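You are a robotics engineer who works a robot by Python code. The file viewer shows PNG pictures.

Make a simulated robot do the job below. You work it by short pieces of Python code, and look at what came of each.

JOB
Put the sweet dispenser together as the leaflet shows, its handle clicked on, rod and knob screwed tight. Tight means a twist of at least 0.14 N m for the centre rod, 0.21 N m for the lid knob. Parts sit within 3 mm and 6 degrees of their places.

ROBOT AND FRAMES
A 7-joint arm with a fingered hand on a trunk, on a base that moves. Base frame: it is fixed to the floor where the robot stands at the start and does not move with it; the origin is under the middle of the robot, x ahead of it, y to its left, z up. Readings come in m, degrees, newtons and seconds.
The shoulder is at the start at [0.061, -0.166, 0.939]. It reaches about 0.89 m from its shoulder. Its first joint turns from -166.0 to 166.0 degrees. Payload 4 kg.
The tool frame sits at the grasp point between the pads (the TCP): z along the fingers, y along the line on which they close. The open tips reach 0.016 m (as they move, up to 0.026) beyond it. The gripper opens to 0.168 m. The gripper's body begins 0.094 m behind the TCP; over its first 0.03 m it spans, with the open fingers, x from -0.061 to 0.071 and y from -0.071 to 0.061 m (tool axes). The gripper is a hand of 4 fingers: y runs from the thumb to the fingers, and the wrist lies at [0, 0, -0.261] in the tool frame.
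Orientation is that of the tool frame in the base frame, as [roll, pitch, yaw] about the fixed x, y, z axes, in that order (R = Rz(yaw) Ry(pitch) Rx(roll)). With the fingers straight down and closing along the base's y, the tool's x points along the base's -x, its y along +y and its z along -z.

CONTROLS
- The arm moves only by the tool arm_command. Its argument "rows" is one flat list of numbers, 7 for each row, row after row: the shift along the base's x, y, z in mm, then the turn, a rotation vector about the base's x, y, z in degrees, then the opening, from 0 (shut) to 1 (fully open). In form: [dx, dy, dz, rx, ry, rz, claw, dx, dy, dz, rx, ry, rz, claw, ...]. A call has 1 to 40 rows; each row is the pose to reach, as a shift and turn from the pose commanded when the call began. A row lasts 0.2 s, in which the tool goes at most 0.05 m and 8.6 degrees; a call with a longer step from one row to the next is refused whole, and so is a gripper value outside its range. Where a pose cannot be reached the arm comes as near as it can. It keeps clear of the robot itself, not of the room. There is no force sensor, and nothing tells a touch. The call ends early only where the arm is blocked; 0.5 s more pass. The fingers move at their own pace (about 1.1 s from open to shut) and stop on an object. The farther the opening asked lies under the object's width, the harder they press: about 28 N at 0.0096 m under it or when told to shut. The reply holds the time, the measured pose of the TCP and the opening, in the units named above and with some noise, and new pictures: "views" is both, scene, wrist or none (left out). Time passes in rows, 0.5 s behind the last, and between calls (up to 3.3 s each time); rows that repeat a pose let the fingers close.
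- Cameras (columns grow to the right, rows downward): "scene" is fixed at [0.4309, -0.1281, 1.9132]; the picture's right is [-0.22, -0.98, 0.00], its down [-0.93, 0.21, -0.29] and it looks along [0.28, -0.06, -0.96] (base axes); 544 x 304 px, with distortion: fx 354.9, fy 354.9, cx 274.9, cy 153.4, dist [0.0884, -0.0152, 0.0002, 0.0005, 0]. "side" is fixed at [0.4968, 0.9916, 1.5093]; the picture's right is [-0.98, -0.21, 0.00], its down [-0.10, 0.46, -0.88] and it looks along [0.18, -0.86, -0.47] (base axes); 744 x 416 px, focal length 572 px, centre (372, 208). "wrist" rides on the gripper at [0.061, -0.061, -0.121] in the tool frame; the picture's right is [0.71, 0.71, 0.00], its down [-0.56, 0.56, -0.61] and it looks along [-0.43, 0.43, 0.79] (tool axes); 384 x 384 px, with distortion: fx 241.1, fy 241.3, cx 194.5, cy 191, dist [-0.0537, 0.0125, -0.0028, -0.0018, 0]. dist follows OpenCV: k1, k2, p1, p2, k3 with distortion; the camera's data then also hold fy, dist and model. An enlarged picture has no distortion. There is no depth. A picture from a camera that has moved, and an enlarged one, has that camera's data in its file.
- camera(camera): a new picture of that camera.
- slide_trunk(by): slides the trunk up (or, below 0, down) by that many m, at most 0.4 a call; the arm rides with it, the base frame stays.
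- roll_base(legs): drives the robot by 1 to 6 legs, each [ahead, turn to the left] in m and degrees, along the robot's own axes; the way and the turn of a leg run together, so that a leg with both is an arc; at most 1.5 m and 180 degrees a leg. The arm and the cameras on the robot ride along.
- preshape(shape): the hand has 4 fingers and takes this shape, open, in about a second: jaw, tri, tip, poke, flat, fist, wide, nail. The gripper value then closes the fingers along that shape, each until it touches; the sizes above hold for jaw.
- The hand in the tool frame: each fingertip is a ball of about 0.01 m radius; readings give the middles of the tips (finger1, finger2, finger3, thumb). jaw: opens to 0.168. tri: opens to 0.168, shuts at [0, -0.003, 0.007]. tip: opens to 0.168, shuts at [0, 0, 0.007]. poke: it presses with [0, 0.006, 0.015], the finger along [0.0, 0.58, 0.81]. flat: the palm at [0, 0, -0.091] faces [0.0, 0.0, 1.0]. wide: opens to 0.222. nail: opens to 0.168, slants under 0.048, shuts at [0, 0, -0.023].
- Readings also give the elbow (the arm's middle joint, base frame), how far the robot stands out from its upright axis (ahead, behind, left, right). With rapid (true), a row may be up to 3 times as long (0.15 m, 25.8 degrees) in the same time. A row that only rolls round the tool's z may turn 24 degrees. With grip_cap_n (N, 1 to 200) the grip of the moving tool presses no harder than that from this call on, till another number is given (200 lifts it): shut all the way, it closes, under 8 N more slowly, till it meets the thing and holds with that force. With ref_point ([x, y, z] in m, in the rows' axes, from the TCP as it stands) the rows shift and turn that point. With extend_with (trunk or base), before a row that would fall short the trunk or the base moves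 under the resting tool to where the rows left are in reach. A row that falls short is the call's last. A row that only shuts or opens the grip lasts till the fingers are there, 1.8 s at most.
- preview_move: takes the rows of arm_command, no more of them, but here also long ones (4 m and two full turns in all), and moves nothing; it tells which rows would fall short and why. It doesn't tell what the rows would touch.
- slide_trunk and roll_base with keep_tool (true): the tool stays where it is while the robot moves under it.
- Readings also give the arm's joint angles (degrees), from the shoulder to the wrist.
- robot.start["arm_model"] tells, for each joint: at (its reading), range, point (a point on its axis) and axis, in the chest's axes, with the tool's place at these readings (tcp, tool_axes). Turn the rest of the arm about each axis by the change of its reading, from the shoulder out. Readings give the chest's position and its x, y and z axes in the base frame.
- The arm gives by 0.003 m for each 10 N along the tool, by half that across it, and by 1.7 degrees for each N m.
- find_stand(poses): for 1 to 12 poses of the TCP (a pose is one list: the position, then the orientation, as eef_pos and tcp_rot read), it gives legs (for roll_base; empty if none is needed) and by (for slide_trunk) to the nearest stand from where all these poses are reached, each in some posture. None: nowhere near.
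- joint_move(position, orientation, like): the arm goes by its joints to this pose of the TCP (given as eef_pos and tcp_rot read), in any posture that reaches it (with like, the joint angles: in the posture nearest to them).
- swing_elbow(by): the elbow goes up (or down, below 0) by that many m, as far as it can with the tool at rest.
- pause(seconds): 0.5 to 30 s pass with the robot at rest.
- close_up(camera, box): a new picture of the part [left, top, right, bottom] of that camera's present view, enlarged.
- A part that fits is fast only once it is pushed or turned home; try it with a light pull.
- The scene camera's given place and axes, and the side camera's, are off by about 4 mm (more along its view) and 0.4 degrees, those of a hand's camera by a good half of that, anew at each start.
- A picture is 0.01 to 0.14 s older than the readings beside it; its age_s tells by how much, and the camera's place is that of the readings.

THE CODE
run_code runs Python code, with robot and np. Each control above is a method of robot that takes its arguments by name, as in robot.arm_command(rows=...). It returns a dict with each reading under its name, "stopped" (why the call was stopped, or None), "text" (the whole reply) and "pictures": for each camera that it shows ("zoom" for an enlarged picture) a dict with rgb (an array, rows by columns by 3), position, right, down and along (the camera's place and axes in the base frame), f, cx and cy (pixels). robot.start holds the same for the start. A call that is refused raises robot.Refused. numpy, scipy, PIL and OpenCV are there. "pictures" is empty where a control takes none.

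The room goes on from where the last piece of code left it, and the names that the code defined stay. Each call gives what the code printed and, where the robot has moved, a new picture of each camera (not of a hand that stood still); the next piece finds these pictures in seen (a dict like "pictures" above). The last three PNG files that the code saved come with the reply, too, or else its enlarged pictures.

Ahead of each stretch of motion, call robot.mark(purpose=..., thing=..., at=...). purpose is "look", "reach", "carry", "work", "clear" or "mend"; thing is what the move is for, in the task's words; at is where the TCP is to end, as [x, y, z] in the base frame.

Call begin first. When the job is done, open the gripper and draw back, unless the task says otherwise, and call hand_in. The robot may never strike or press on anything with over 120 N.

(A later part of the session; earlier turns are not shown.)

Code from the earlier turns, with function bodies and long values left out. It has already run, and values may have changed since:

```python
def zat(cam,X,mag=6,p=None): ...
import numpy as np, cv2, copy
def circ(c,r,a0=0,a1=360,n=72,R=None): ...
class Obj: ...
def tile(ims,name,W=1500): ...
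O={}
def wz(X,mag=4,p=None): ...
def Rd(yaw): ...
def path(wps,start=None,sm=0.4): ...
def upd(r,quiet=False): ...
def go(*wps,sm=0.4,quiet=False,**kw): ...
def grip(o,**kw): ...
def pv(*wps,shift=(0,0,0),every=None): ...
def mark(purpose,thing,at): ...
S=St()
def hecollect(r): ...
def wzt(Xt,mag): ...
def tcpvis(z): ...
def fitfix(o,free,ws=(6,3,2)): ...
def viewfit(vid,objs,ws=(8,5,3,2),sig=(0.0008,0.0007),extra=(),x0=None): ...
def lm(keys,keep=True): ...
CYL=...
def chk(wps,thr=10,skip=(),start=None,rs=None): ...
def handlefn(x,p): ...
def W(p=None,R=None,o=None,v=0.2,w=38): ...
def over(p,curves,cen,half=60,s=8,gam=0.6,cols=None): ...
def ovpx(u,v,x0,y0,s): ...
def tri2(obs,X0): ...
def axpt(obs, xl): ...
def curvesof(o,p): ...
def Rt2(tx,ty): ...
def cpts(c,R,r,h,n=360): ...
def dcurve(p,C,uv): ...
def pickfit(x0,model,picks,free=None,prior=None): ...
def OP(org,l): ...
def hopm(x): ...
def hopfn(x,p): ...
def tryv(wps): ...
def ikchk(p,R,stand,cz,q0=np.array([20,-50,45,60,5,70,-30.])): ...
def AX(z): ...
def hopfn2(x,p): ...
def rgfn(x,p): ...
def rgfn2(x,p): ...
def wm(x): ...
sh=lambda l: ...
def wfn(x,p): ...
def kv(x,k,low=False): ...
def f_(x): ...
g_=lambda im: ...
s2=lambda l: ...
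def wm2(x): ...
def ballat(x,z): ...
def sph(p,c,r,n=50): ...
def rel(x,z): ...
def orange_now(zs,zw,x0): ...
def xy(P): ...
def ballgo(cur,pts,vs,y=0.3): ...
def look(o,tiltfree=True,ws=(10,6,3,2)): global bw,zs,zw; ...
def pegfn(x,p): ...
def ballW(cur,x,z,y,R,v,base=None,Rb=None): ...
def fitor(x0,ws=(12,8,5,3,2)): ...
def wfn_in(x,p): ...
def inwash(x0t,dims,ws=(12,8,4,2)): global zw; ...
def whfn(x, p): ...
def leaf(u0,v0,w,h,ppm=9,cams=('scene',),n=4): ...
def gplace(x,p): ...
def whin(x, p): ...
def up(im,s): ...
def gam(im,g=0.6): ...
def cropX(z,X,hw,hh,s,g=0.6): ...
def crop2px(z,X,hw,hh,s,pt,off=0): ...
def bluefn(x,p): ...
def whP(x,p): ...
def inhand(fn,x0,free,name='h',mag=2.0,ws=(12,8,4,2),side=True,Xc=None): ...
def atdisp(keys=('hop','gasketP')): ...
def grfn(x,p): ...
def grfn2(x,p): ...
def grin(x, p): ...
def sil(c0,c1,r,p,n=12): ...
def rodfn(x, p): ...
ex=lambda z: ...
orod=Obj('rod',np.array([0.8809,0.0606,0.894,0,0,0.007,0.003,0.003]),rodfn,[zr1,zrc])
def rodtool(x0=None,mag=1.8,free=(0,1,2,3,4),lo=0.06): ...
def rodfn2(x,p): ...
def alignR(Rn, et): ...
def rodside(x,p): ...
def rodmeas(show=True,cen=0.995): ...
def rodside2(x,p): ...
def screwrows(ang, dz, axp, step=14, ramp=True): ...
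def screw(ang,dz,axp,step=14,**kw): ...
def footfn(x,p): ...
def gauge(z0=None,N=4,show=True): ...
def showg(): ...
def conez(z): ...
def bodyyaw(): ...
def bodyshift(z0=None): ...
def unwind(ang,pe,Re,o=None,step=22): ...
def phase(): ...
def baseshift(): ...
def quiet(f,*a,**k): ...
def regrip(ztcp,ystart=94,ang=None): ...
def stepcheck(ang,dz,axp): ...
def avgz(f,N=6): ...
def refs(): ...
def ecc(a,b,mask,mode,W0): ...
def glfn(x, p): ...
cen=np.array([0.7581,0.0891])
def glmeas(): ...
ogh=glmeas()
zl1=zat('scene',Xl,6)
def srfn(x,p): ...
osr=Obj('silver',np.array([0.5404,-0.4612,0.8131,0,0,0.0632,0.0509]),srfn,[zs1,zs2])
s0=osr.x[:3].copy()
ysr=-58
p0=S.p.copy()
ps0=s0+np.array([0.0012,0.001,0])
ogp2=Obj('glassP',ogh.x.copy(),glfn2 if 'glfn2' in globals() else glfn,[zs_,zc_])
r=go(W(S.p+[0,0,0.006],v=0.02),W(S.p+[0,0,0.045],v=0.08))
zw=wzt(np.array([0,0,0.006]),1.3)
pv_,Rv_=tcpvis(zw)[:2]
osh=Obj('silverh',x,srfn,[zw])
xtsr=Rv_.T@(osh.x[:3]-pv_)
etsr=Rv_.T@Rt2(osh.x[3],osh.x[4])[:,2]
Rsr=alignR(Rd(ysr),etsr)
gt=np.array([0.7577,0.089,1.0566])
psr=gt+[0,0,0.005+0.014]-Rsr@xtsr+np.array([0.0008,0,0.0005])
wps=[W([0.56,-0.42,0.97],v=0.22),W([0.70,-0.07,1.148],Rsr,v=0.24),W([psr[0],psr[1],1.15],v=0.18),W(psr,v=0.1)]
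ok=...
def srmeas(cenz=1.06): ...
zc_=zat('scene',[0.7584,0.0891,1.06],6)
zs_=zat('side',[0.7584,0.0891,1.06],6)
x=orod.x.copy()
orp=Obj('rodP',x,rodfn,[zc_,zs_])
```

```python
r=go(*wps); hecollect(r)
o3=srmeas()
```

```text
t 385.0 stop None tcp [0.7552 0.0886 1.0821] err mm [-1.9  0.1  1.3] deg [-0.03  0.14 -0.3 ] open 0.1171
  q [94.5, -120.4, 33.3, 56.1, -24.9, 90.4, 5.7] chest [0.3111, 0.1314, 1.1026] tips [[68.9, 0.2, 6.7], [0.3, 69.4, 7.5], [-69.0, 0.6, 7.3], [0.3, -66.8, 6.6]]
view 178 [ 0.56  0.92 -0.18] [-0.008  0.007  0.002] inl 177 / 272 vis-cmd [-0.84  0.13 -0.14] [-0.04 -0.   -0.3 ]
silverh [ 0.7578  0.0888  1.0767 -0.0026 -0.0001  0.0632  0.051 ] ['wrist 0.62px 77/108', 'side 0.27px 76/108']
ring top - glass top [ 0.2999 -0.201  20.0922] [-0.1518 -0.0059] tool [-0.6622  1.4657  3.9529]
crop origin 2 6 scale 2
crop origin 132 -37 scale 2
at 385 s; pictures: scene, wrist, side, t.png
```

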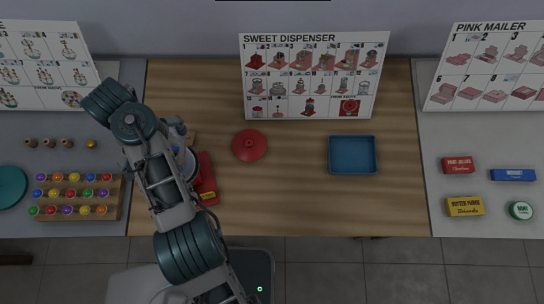

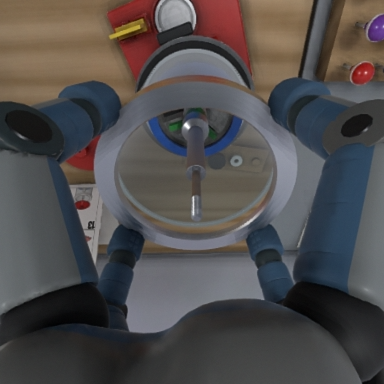

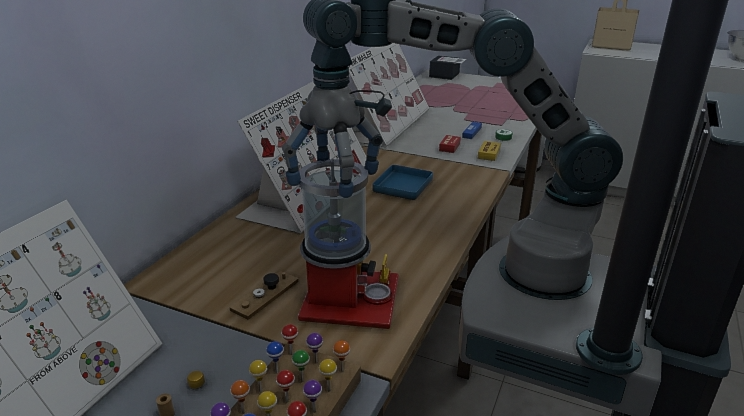

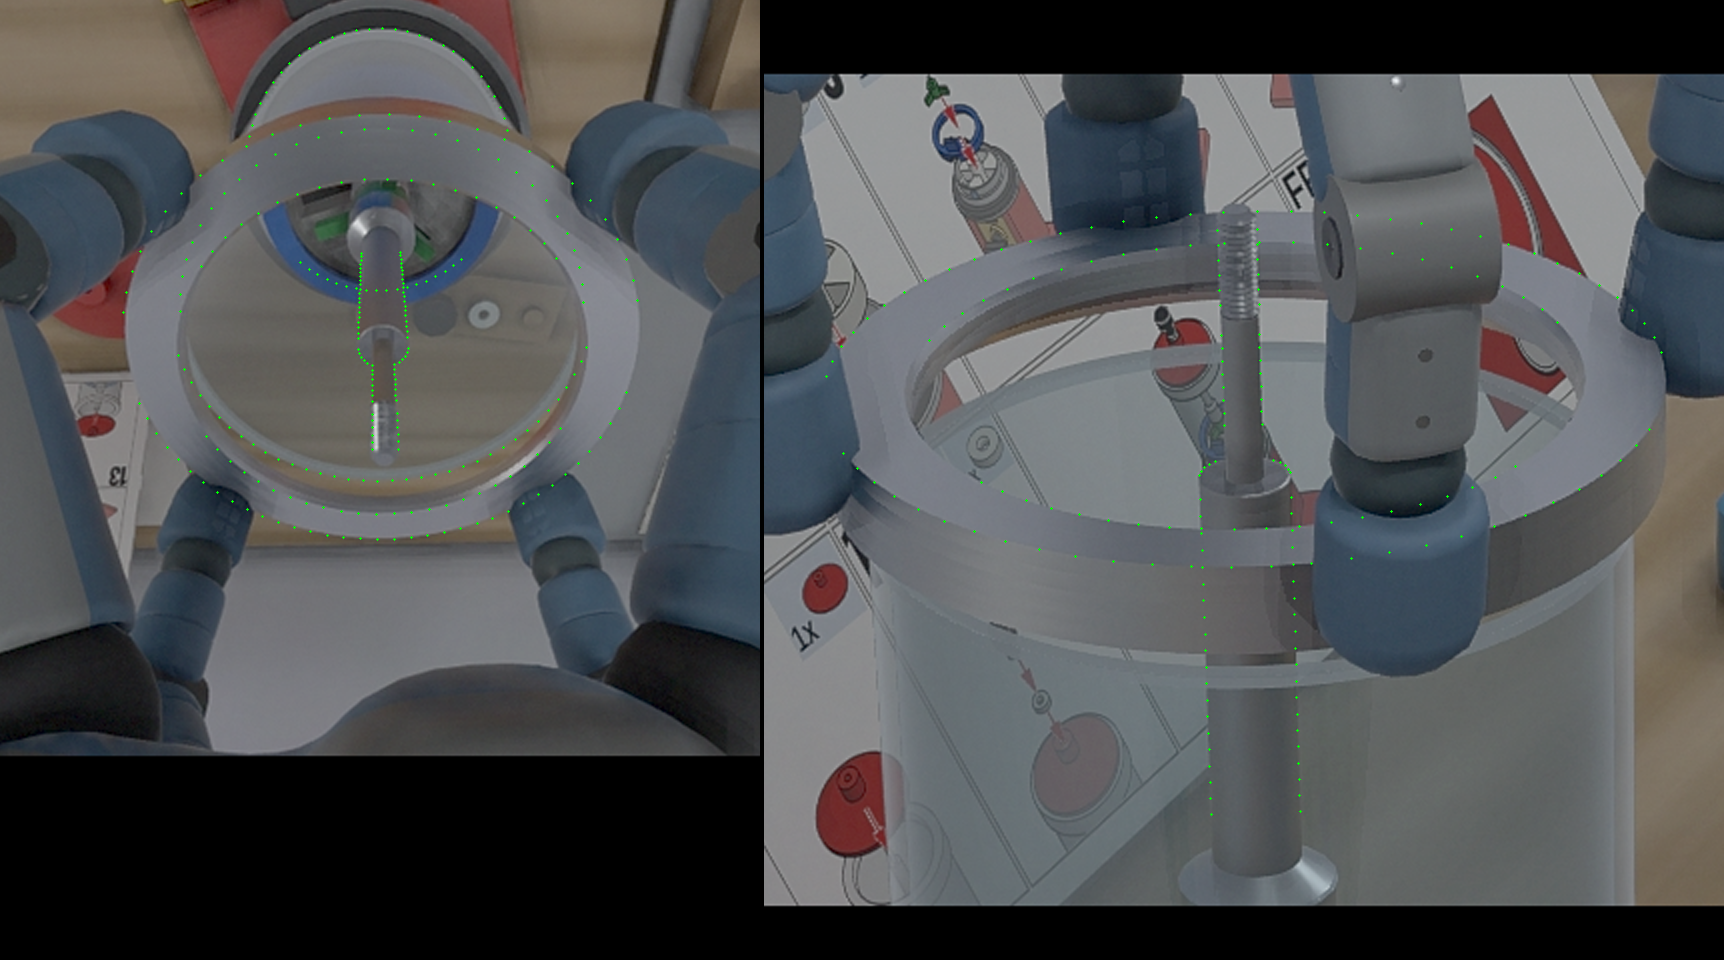

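```python
p0=S.p.copy()+np.array([0.0001,0.0003,0])
r=go(W(p0+[0,0,-0.004],v=0.02),W(p0+[0,0,-0.0142],v=0.016)); hecollect(r)
o3=srmeas()
```

```text
t 386.9 stop None tcp [0.7548 0.0899 1.0662] err mm [-2.4  1.1 -0.4] deg [-0.03  0.14 -0.3 ] open 0.1172
  q [99.9, -124.4, 37.4, 52.1, -27.1, 90.2, 6.5] chest [0.3111, 0.1314, 1.1026] tips [[68.9, 0.2, 6.7], [0.3, 69.4, 7.5], [-69.0, 0.6, 7.3], [0.3, -66.8, 6.6]]
view 179 [ 0.94  0.28 -0.04] [-0.003  0.008  0.001] inl 158 / 272 vis-cmd [-0.58  0.1   0.34] [-0.06  0.08 -0.21]
silverh [ 0.7583  0.0892  1.0625 -0.0005  0.0008  0.0632  0.051 ] ['wrist 0.22px 89/108', 'side 0.24px 78/108']
ring top - glass top [0.7712 0.1721 5.8897] [-0.0273  0.0435] tool [-0.6434  1.6169  4.4388]
crop origin 2 5 scale 2
crop origin 132 -37 scale 2
at 387 s; pictures: scene, wrist, side, t.png
```

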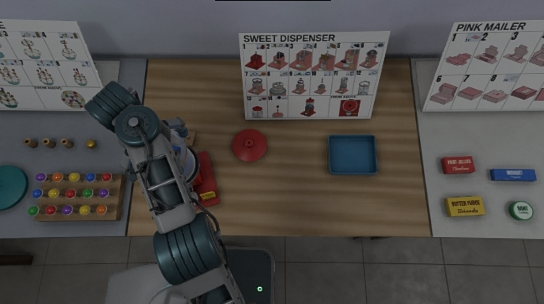

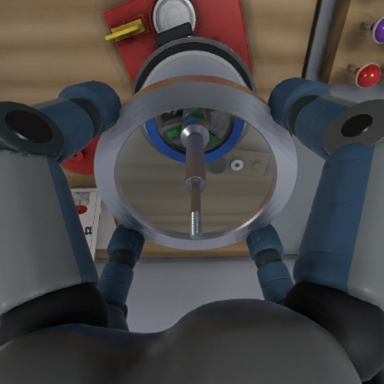

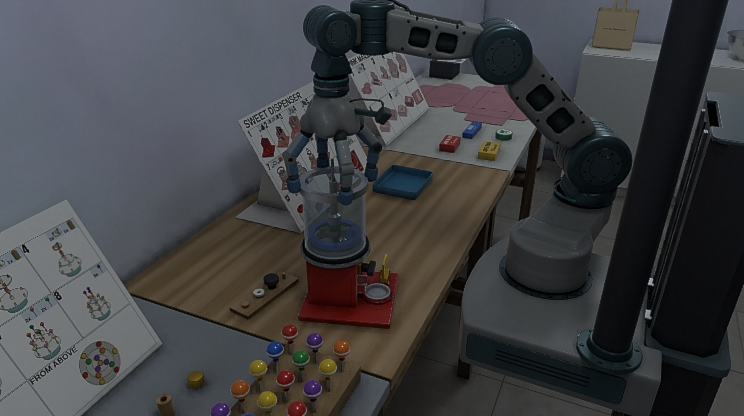

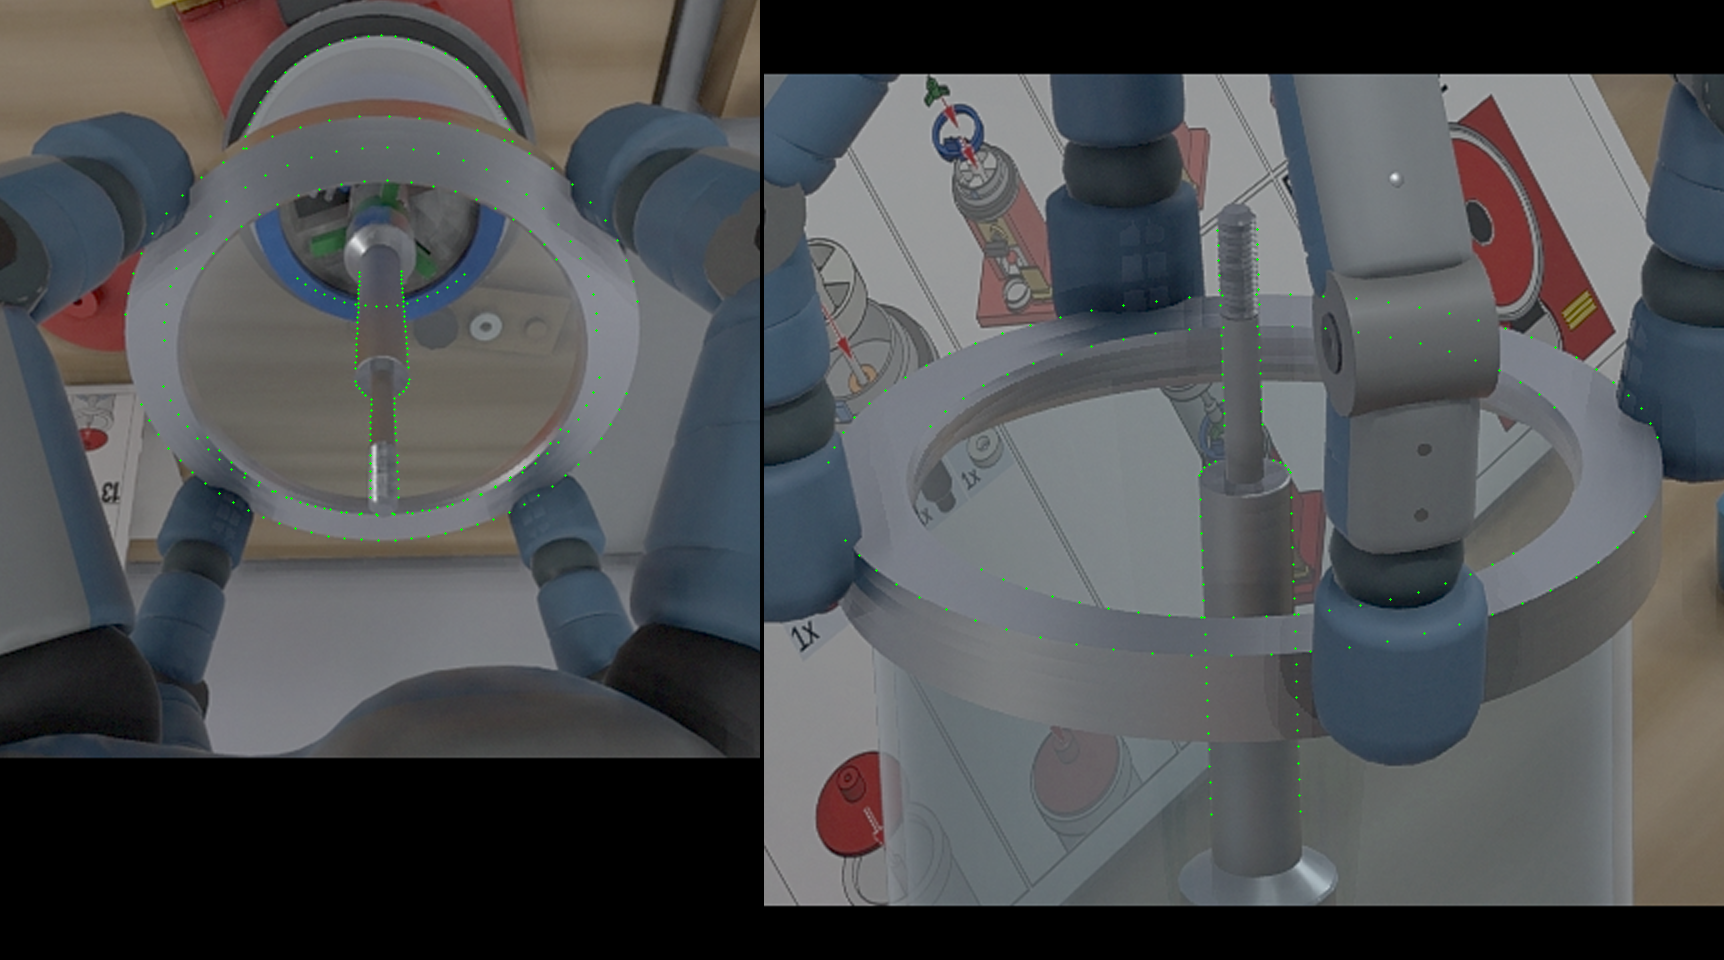

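```python
O['silverP']=Obj('silverP',o3.x.copy(),srfn,[])
def lidfn(x,p):
    # x: hub top centre, tilts, hub r, hole r, rim r, rim drop, hub height
    c=np.array(x[:3]); R=Rt2(x[3],x[4]); ez=R[:,2]
    dv=R.T@(np.array(p['position'])-c); az=np.degrees(np.arctan2(dv[1],dv[0]))
    return [circ(c,x[5],n=36,R=R),circ(c,x[6],n=16,R=R),circ(c-ez*x[8],x[7],az+80,az+280,48,R=R),circ(c-ez*x[9],x[5],az-60,az+60,14,R=R)]
print(O['lidhub'].views and [v['cam'] for v in O['lidhub'].views])
vs=[zl1]+[v for v in O['lidhub'].views if v['cam']=='side'][:1]
olid=Obj('lid',np.array([0.8145,-0.1306,0.8321,0,0,0.013,0.0038,0.058,0.025,0.012]),lidfn,vs); fitfix(olid,[0,1,2,5,6,7,8,9],ws=(6,4,2))
tile([over(v,curvesof(olid,v),olid.x[:3]-[0,0,0.015],h,s) for v,h,s in zip(vs,(115,170),(4,3))],'t.png',1950)
```

```text
['scene', 'side', 'wrist', 'wrist', 'wrist', 'wrist', 'wrist', 'wrist', 'wrist']
lid [ 0.8145 -0.1307  0.8321  0.      0.      0.013   0.0038  0.0571  0.0242  0.012 ] ['scene 0.08px 113/114', 'side 0.15px 86/114']
crop origin 150 52 scale 4
crop origin 190 29 scale 3
at 387 s; pictures: t.png
```

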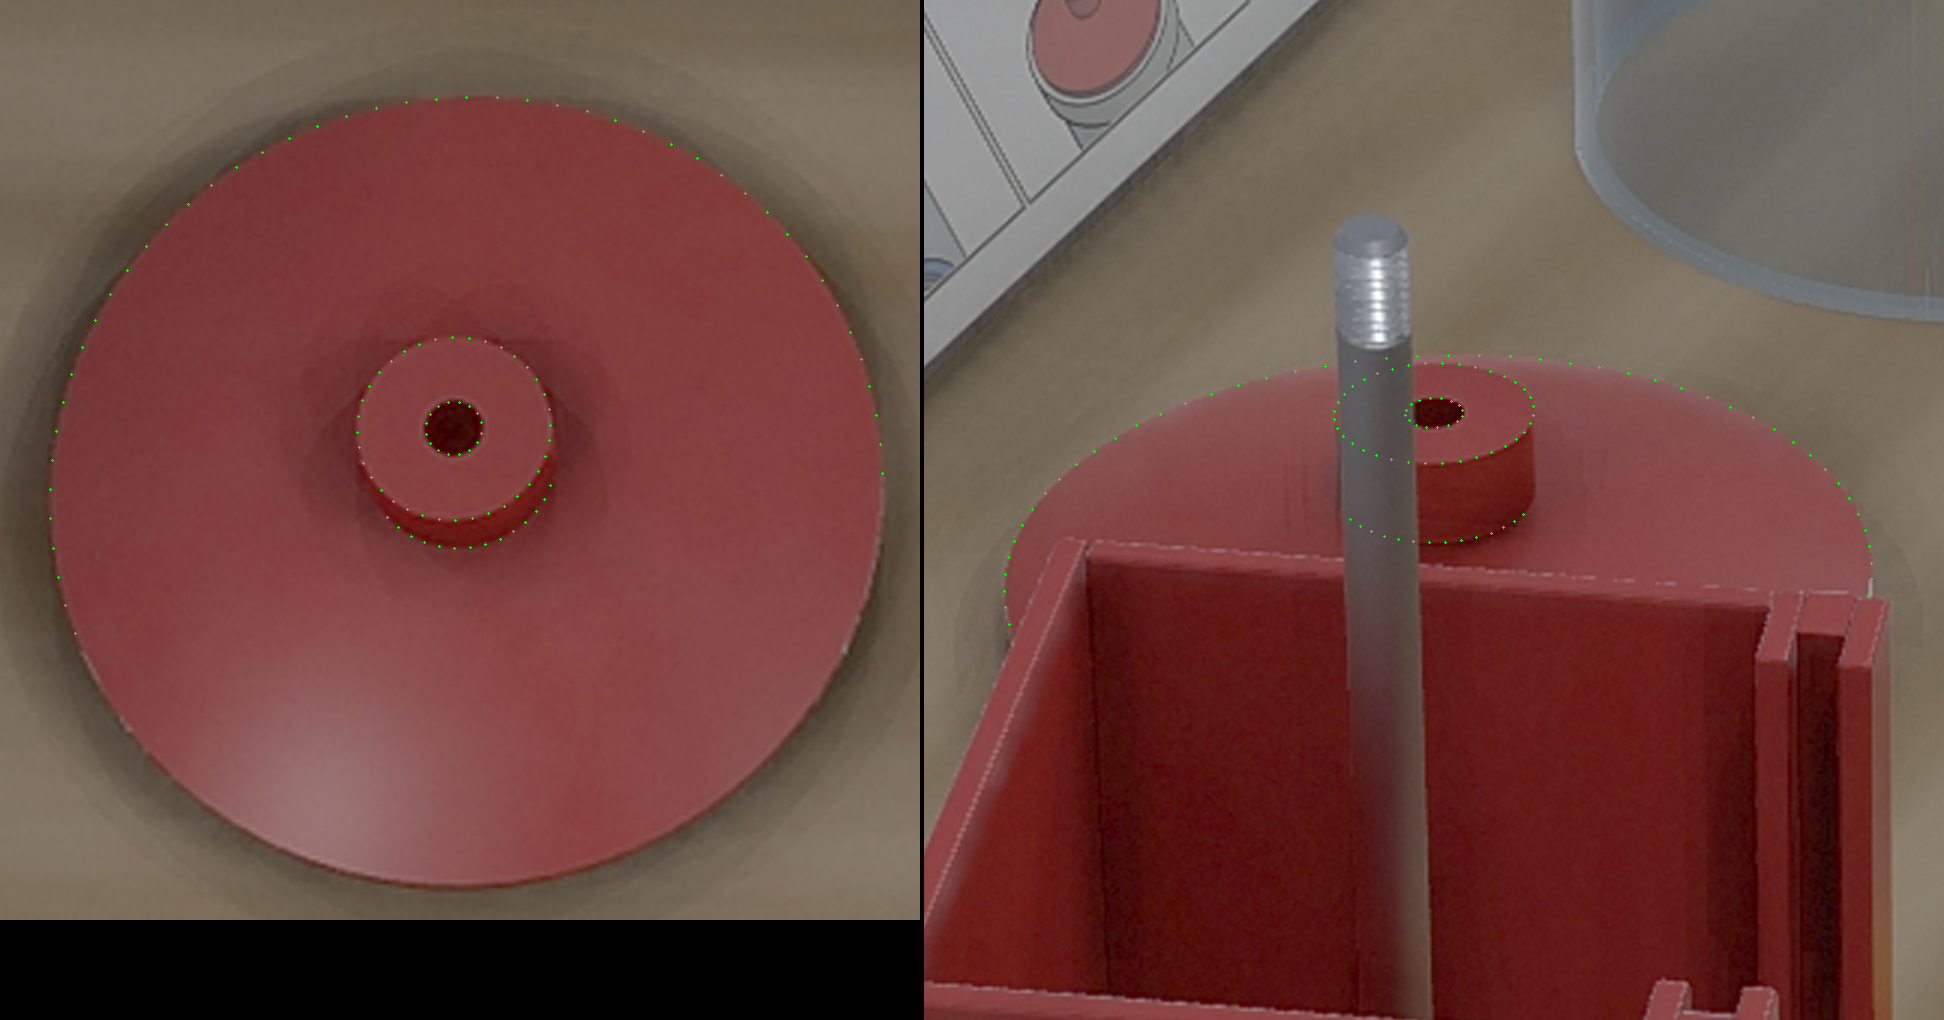

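```python
O['lid']=olid
l0=olid.x[:3].copy()
CYL.pop('silver',None); CYL['silverP']=(0.7583,0.0892,0.0632,1.0625); CYL['lid']=(l0[0],l0[1],0.013,0.8321); CYL['lidrim']=(l0[0],l0[1],0.057,0.808)
mark('clear','silver top ring',[0.7574,0.0886,1.145])
r=grip(0.146)
p0=S.p.copy(); pl=l0+np.array([0.0008,0.0004,0])
wps=[W([p0[0],p0[1],1.147],o=0.14,v=0.16),W([0.795,-0.075,1.135],o=0.085,v=0.22),W([pl[0],pl[1],1.0],Rd(-58),o=0.048,v=0.24),W([pl[0],pl[1],0.87],v=0.2),W([pl[0],pl[1],0.8402],v=0.07)]
print(pv(*wps)); chk(wps,thr=12)
```

```text
t 388.0 stop None tcp [0.7548 0.0898 1.0662] err mm [-2.4  1.  -0.4] deg [-0.03  0.14 -0.3 ] open 0.1466
  q [100.0, -124.5, 37.5, 52.0, -27.1, 90.3, 6.5] chest [0.3112, 0.1315, 1.1026] tips [[83.0, -0.6, 7.7], [0.0, 83.2, 6.3], [-83.0, -0.1, 7.1], [0.2, -82.9, 7.7]]
every row is in reach
clearance {'f1-silverP': (9.3, 1), 'f2-silverP': (7.9, 1), 'f3-silverP': (8.8, 1), 'th-silverP': (10.2, 1), 'th-lid': (9.6, 17), 'f1-lid': (10.5, 17), 'f2-lid': (11.4, 17), 'f3-lid': (10.6, 17)} rows 17
at 388 s; pictures: scene, wrist, side
```

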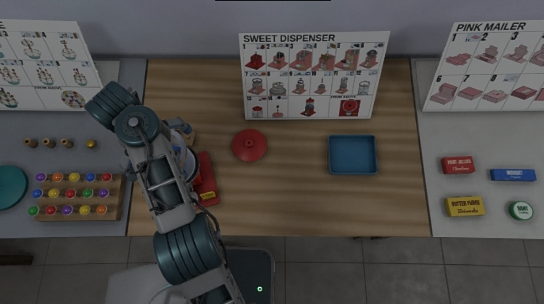

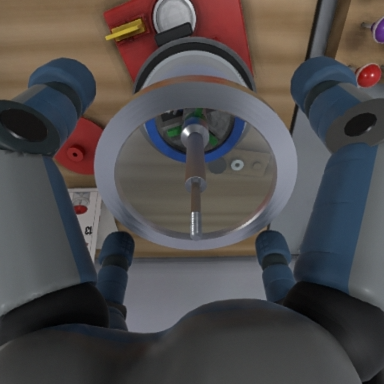

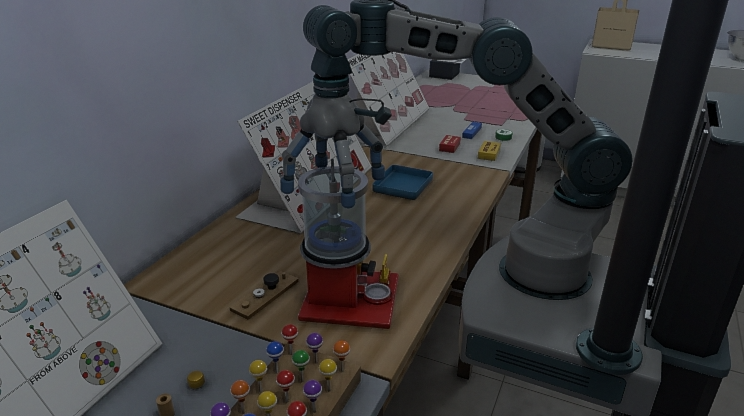

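```python
mark('reach','red lid',[pl[0],pl[1],0.840])
wps[0]=W([p0[0],p0[1],1.147],v=0.16)
r=go(*wps); hecollect(r)
zw=wz(l0-[0,0,0.01],1.5); viewfit(S.n,[],extra=[(olid,zw)])
pv_,Rv_=tcpvis(zw)[:2]; print('tool',Rv_.T@(l0-pv_)*1000)
zs_=zat('side',[0.7584,0.0891,1.06],6); zc_=zat('scene',[0.7584,0.0891,1.06],5)
osp=Obj('silverP',o3.x.copy(),srfn,[zs_,zc_]); fitfix(osp,[0,1,2,3,4],ws=(4,3,2)); O['silverP']=osp
tile([over(zw,curvesof(olid,zw),l0-[0,0,0.01],190,2),over(zc_,curvesof(osp,zc_),osp.x[:3],150,3)],'t.png',1900)
```

```text
t 391.8 stop None tcp [ 0.8124 -0.1305  0.8397] err mm [-2.9 -0.2 -0.5] deg [-0.03 -0.14 -0.3 ] open 0.0472
  q [68.6, -70.8, 41.1, 93.8, 0.0, 44.8, -42.9] chest [0.3112, 0.1313, 1.1026] tips [[32.7, 1.0, 7.0], [-0.2, 32.4, 8.0], [-32.4, -0.2, 6.7], [0.4, -33.5, 6.5]]
view 181 [0.13 1.19 0.15] [-0.008  0.001  0.   ] inl 86 / 114 vis-cmd [-0.96 -0.49 -0.7 ] [-0.06 -0.25 -0.22]
tool [0.0147 0.1609 7.4206]
silverP [ 0.7581  0.0894  1.0627 -0.0007  0.0008  0.0632  0.051 ] ['side 0.17px 100/108', 'scene 0.12px 108/108']
crop origin 1 0 scale 2
crop origin 110 14 scale 3
at 392 s; pictures: scene, wrist, side, t.png
```

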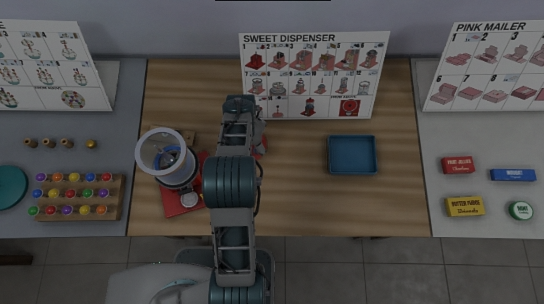

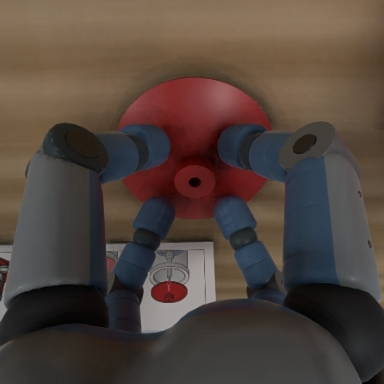

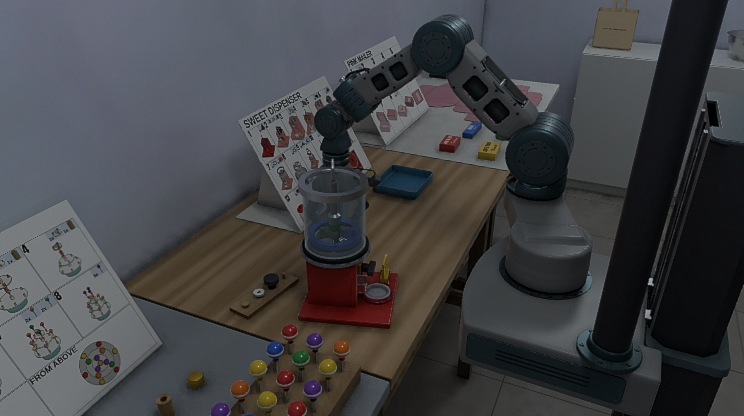

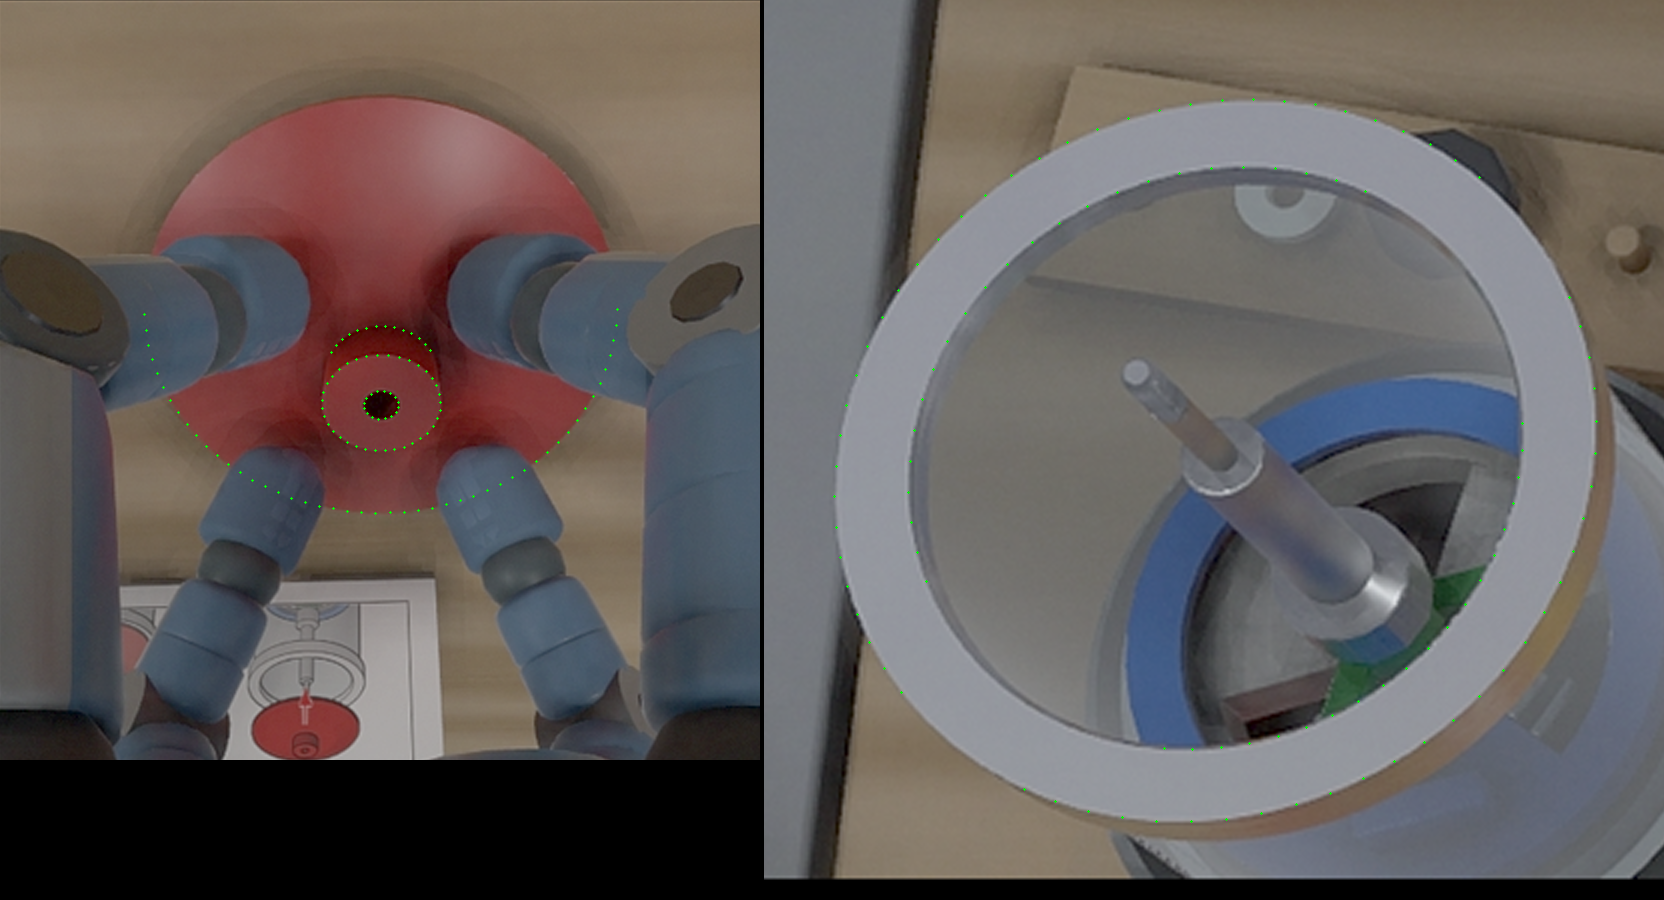

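```python
rows=[0,0,-1.0,0,0,0,0.016/0.168]*6
r=robot.arm_command(rows=[float(v) for v in rows],grip_cap_n=15); S.p=S.p+[0,0,-0.001]; S.o=0.016; upd(r); hecollect(r)
mark('carry','red lid',[0.7583,0.0892,1.097])
r=go(W(S.p+[0,0,0.006],v=0.02),W(S.p+[0,0,0.04],v=0.08)); hecollect(r)
def lidin(x,p):
    c=np.array(x[:3]); R=Rt2(x[3],x[4]); ez=R[:,2]
    dv=R.T@(np.array(p['position'])-c); az=np.degrees(np.arctan2(dv[1],dv[0]))
    if p['cam']=='wrist':
        L=[circ(c,0.0038,n=20,R=R)]+[circ(c,0.013,az+k-12,az+k+12,5,R=R) for k in (0,90,180,270)]
        return L+[circ(c-ez*0.0242,0.0571,az+168,az+192,8,R=R),circ(c-ez*0.0242,0.0571,az+100,az+130,10,R=R),circ(c-ez*0.0242,0.0571,az-130,az-100,10,R=R),circ(c-ez*x[5],0.0571,az-48,az+48,24,R=R)]
    return [circ(c-ez*0.0242,0.0571,az+85,az+115,12,R=R),circ(c-ez*0.0242,0.0571,az-115,az-85,12,R=R),circ(c-ez*x[5],0.0571,az-75,az+75,36,R=R)]
zw=wzt(np.array([0,0,0.018]),1.6); pv_,Rv_=tcpvis(zw)[:2]
olh=Obj('lidh',np.r_[pv_+Rv_@np.array([0,0.0007,0.0064]),0,0,0.0265],lidin,[zw]); fitfix(olh,[0,1,2,3,4],ws=(8,5,3)); fitfix(olh,[0,1,2,3,4,5],ws=(3,2))
xtl=Rv_.T@(olh.x[:3]-pv_); etl=Rv_.T@Rt2(olh.x[3],olh.x[4])[:,2]; print(xtl*1000,etl)
tile([over(zw,curvesof(olh,zw),pv_+Rv_@np.array([0,0,0.018]),190,3)],'t.png',1900)
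```

```text
t 393.1 stop None tcp [ 0.8135 -0.1299  0.8393] err mm [-1.8  0.4  0.1] deg [-0.03 -0.14 -0.3 ] open 0.0256
  q [68.6, -70.8, 41.3, 93.8, 0.0, 44.6, -42.9] chest [0.3113, 0.1314, 1.1026] tips [[19.6, 0.2, 6.0], [-0.4, 20.2, 5.9], [-20.4, -0.5, 4.6], [0.0, -18.4, 4.9]]
t 394.6 stop None tcp [ 0.8135 -0.1305  0.8798] err mm [-1.8 -0.2  0.6] deg [-0.03 -0.14 -0.3 ] open 0.0256
  q [68.0, -70.1, 35.8, 93.8, 0.0, 50.1, -43.0] chest [0.3113, 0.1314, 1.1026] tips [[18.6, 0.2, 5.1], [-0.4, 19.3, 4.6], [-18.6, -0.1, 5.3], [0.0, -18.4, 4.9]]
lidh [ 0.8136 -0.1302  0.875  -0.0056  0.007   0.0265] ['wrist 0.08px 77/92']
lidh [ 0.8137 -0.1302  0.875  -0.0055  0.0071  0.0269] ['wrist 0.07px 79/92']
[-0.426   0.4006  4.6715] [-0.0011  0.0123 -0.9999]
crop origin 1 2 scale 3
at 395 s; pictures: scene, wrist, side, t.png
```

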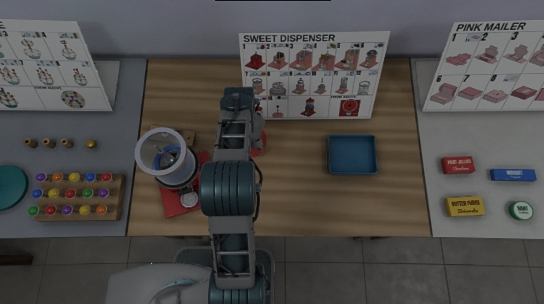

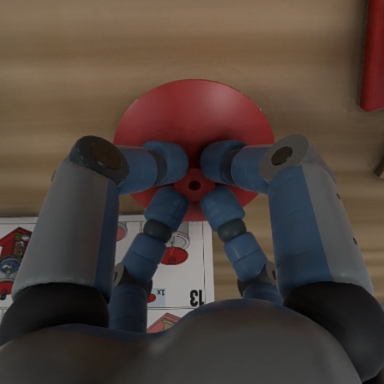

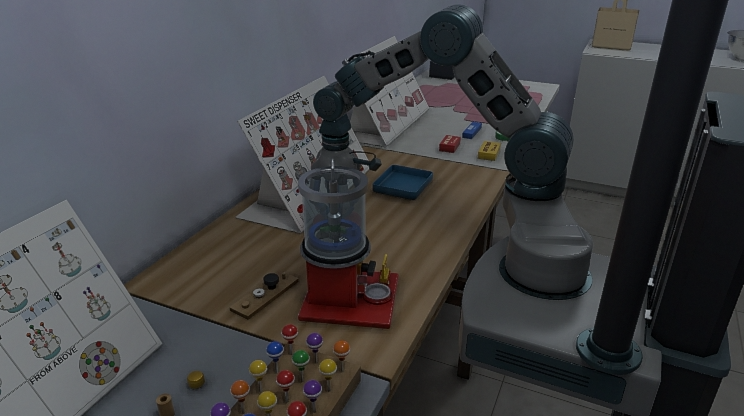

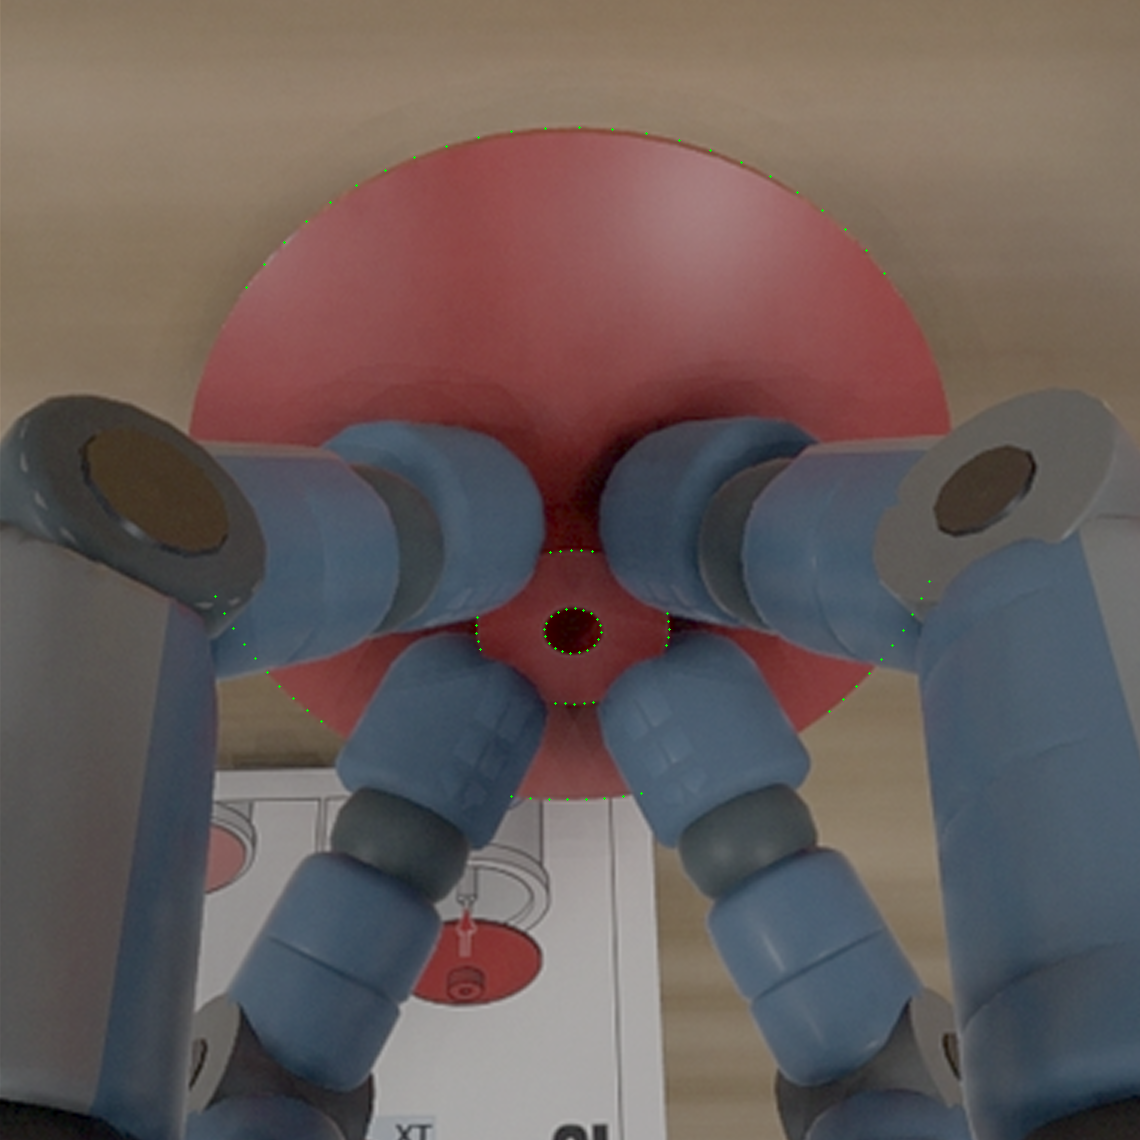

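```python
Rl=alignR(Rd(-58),etl)
rtop=np.array([0.7582,0.0894,1.1048])
pll=rtop+[0,0,0.004+0.033]-Rl@xtl+np.array([0.0007,0,0.0])
wps=[W([0.812,-0.125,1.06],v=0.22),W([0.795,-0.05,1.168],Rl,v=0.2),W([pll[0],pll[1],1.17],v=0.16),W(pll,v=0.06)]
print(pll,pv(*wps)); ok=True
for q in path(wps):
    p=q[0]; d=np.linalg.norm(p[:2]-cen); zb=p[2]-0.038
    print(np.round([d,zb],3),end=' ')
    if (0.004<d<0.075 and zb<1.112) or (0.07<d<0.135 and zb<1.08): ok=False
print(ok)
def lidmeas():
    zw=wzt(np.array([0,0,0.018]),1.6); zs_=zat('side',[0.7584,0.0891,1.095],6)
    zq=wz([0.7584,0.0891,1.0],1.3)
    viewfit(S.n,[],extra=lm(['gasketP'],keep=False)+[(O['glassP'],zq),(O['silverP'],zq)])
    pv_,Rv_=tcpvis(zw)[:2]; e=Rv_@etl
    o=Obj('lidh',np.r_[pv_+Rv_@xtl,-e[1],e[0],0.0269],lidin,[zw,zs_]); fitfix(o,[0,1,2,3,4],ws=(6,4,2))
    print('hub top - rod top',(o.x[:3]-rtop)*1000,np.degrees(o.x[3:5]),'tool',Rv_.T@(o.x[:3]-pv_)*1000)
    tile([over(zw,curvesof(o,zw)+curvesof(O['silverP'],zw)+curvesof(O['glassP'],zw),pv_+Rv_@np.array([0,0,0.018]),190,2),over(zs_,curvesof(o,zs_)+curvesof(O['rodP'],zs_),[0.7584,0.0891,1.095],240,2)],'t.png',1900)
    return o
if ok:
    r=go(*wps); hecollect(r); o4=lidmeas()
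```

```text
[0.7583 0.0895 1.1465] every row is in reach
[0.226 0.85 ] [0.226 0.879] [0.224 0.92 ] [0.223 0.962] [0.22  1.002] [0.208 1.038] [0.187 1.069] [0.166 1.099] [0.142 1.122] [0.114 1.13 ] [0.084 1.131] [0.054 1.131] [0.024 1.131] [0.005 1.128] [0.    1.119] [0.    1.111] [0.    1.108] True
t 399.1 stop None tcp [0.7565 0.0891 1.1459] err mm [-1.8 -0.4 -0.6] deg [-0.09  0.07 -0.1 ] open 0.0256
  q [16.0, -43.9, -16.5, 105.4, 7.7, 90.4, -25.2] chest [0.3106, 0.1318, 1.1031] tips [[18.6, 0.2, 5.1], [-0.4, 19.3, 4.6], [-18.6, -0.1, 5.3], [0.0, -18.4, 4.9]]
view 184 [ 1.39 -0.6  -0.26] [0.005 0.017 0.006] inl 115 / 302 vis-cmd [-0.56 -0.37  0.16] [-0.04 -0.1  -0.11]
lidh [ 0.7585  0.0889  1.1422  0.0074 -0.0056  0.0269] ['wrist 0.24px 71/92', 'side 0.50px 35/60']
hub top - rod top [ 0.2735 -0.4911 37.3913] [ 0.4259 -0.3185] tool [-0.5946  0.4527  4.438 ]
crop origin 1 2 scale 2
crop origin 132 -37 scale 2
at 399 s; pictures: scene, wrist, side, t.png
```

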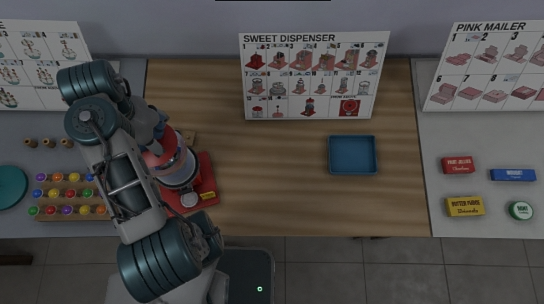

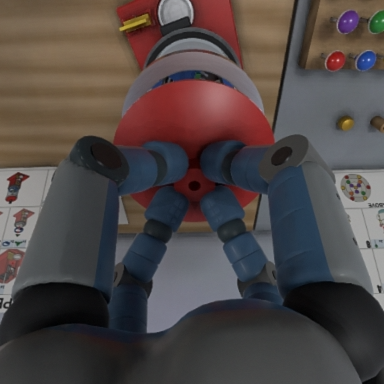

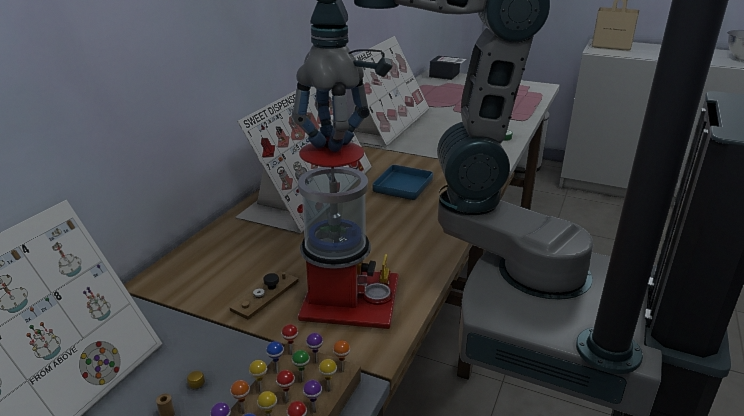

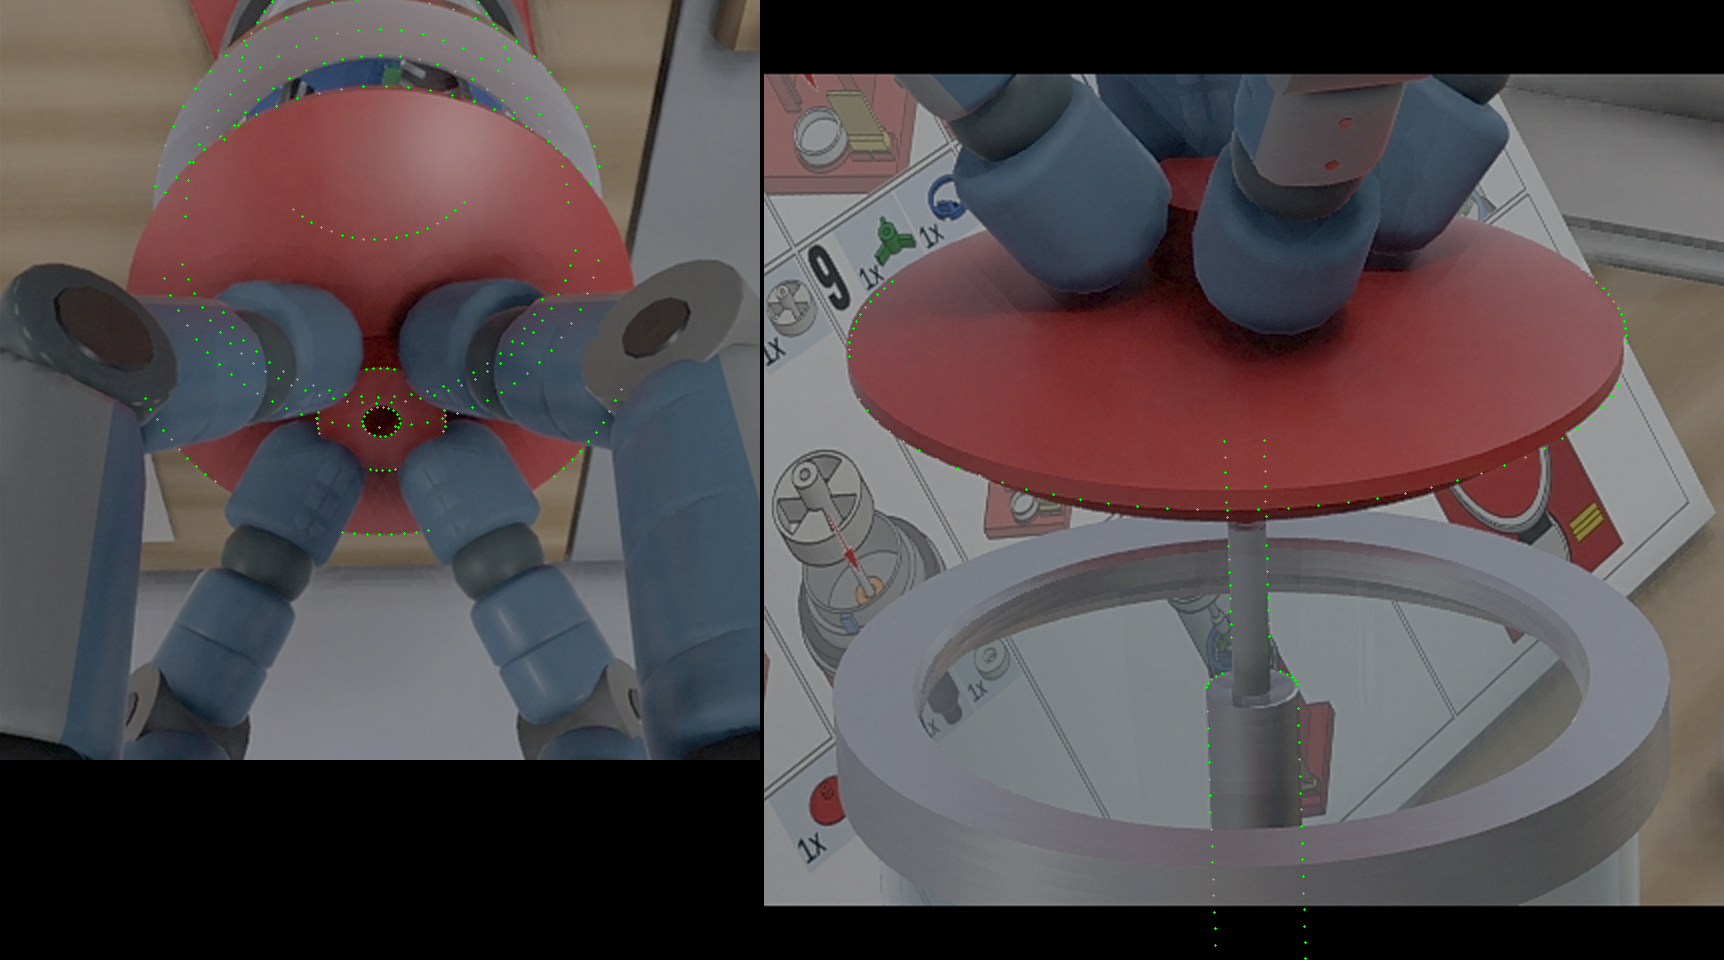

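```python
p0=S.p.copy()+np.array([-0.0002,0.0004,0])
r=go(W(p0+[0,0,-0.003],v=0.02),W(p0+[0,0,-0.034],v=0.03)); hecollect(r)
def lidin(x,p):
    c=np.array(x[:3]); R=Rt2(x[3],x[4]); ez=R[:,2]
    dv=R.T@(np.array(p['position'])-c); az=np.degrees(np.arctan2(dv[1],dv[0]))
    if p['cam']=='wrist':
        L=[circ(c,0.0038,n=20,R=R)]+[circ(c,0.013,az+k-12,az+k+12,5,R=R) for k in (0,90,180,270)]
        return L+[circ(c-ez*0.0242,0.0571,az+168,az+192,8,R=R),circ(c-ez*0.0242,0.0571,az+100,az+130,10,R=R),circ(c-ez*0.0242,0.0571,az-130,az-100,10,R=R),circ(c-ez*x[5],0.0571,az-48,az+48,24,R=R)]
    return [circ(c-ez*0.0242,0.0571,az+85,az+115,12,R=R),circ(c-ez*0.0242,0.0571,az-115,az-85,12,R=R),circ(c-ez*x[5],0.0571,az-78,az-45,14,R=R),circ(c-ez*x[5],0.0571,az+45,az+78,14,R=R)]
o4=lidmeas()
```

```text
t 401.1 stop None tcp [0.756  0.0899 1.1126] err mm [-2.1 -0.   0.1] deg [-0.2  -0.12  0.  ] open 0.0256
  q [16.8, -42.8, -17.0, 112.6, -0.6, 83.7, -18.8] chest [0.3108, 0.1319, 1.1031] tips [[18.6, 0.2, 5.1], [-0.4, 19.3, 4.6], [-18.6, -0.1, 5.3], [0.0, -18.4, 4.9]]
view 185 [0.86 0.74 0.51] [-0.011  0.01   0.003] inl 125 / 302 vis-cmd [-1.1   0.03 -0.06] [-0.05 -0.13  0.02]
lidh [ 0.7577  0.0897  1.1082  0.0059 -0.0055  0.0269] ['wrist 0.32px 75/92', 'side 0.13px 50/52']
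hub top - rod top [-0.4811  0.2664  3.3872] [ 0.3402 -0.3144] tool [-0.6174  0.4095  4.2247]
crop origin 1 2 scale 2
crop origin 132 -37 scale 2
at 401 s; pictures: scene, wrist, side, t.png
```

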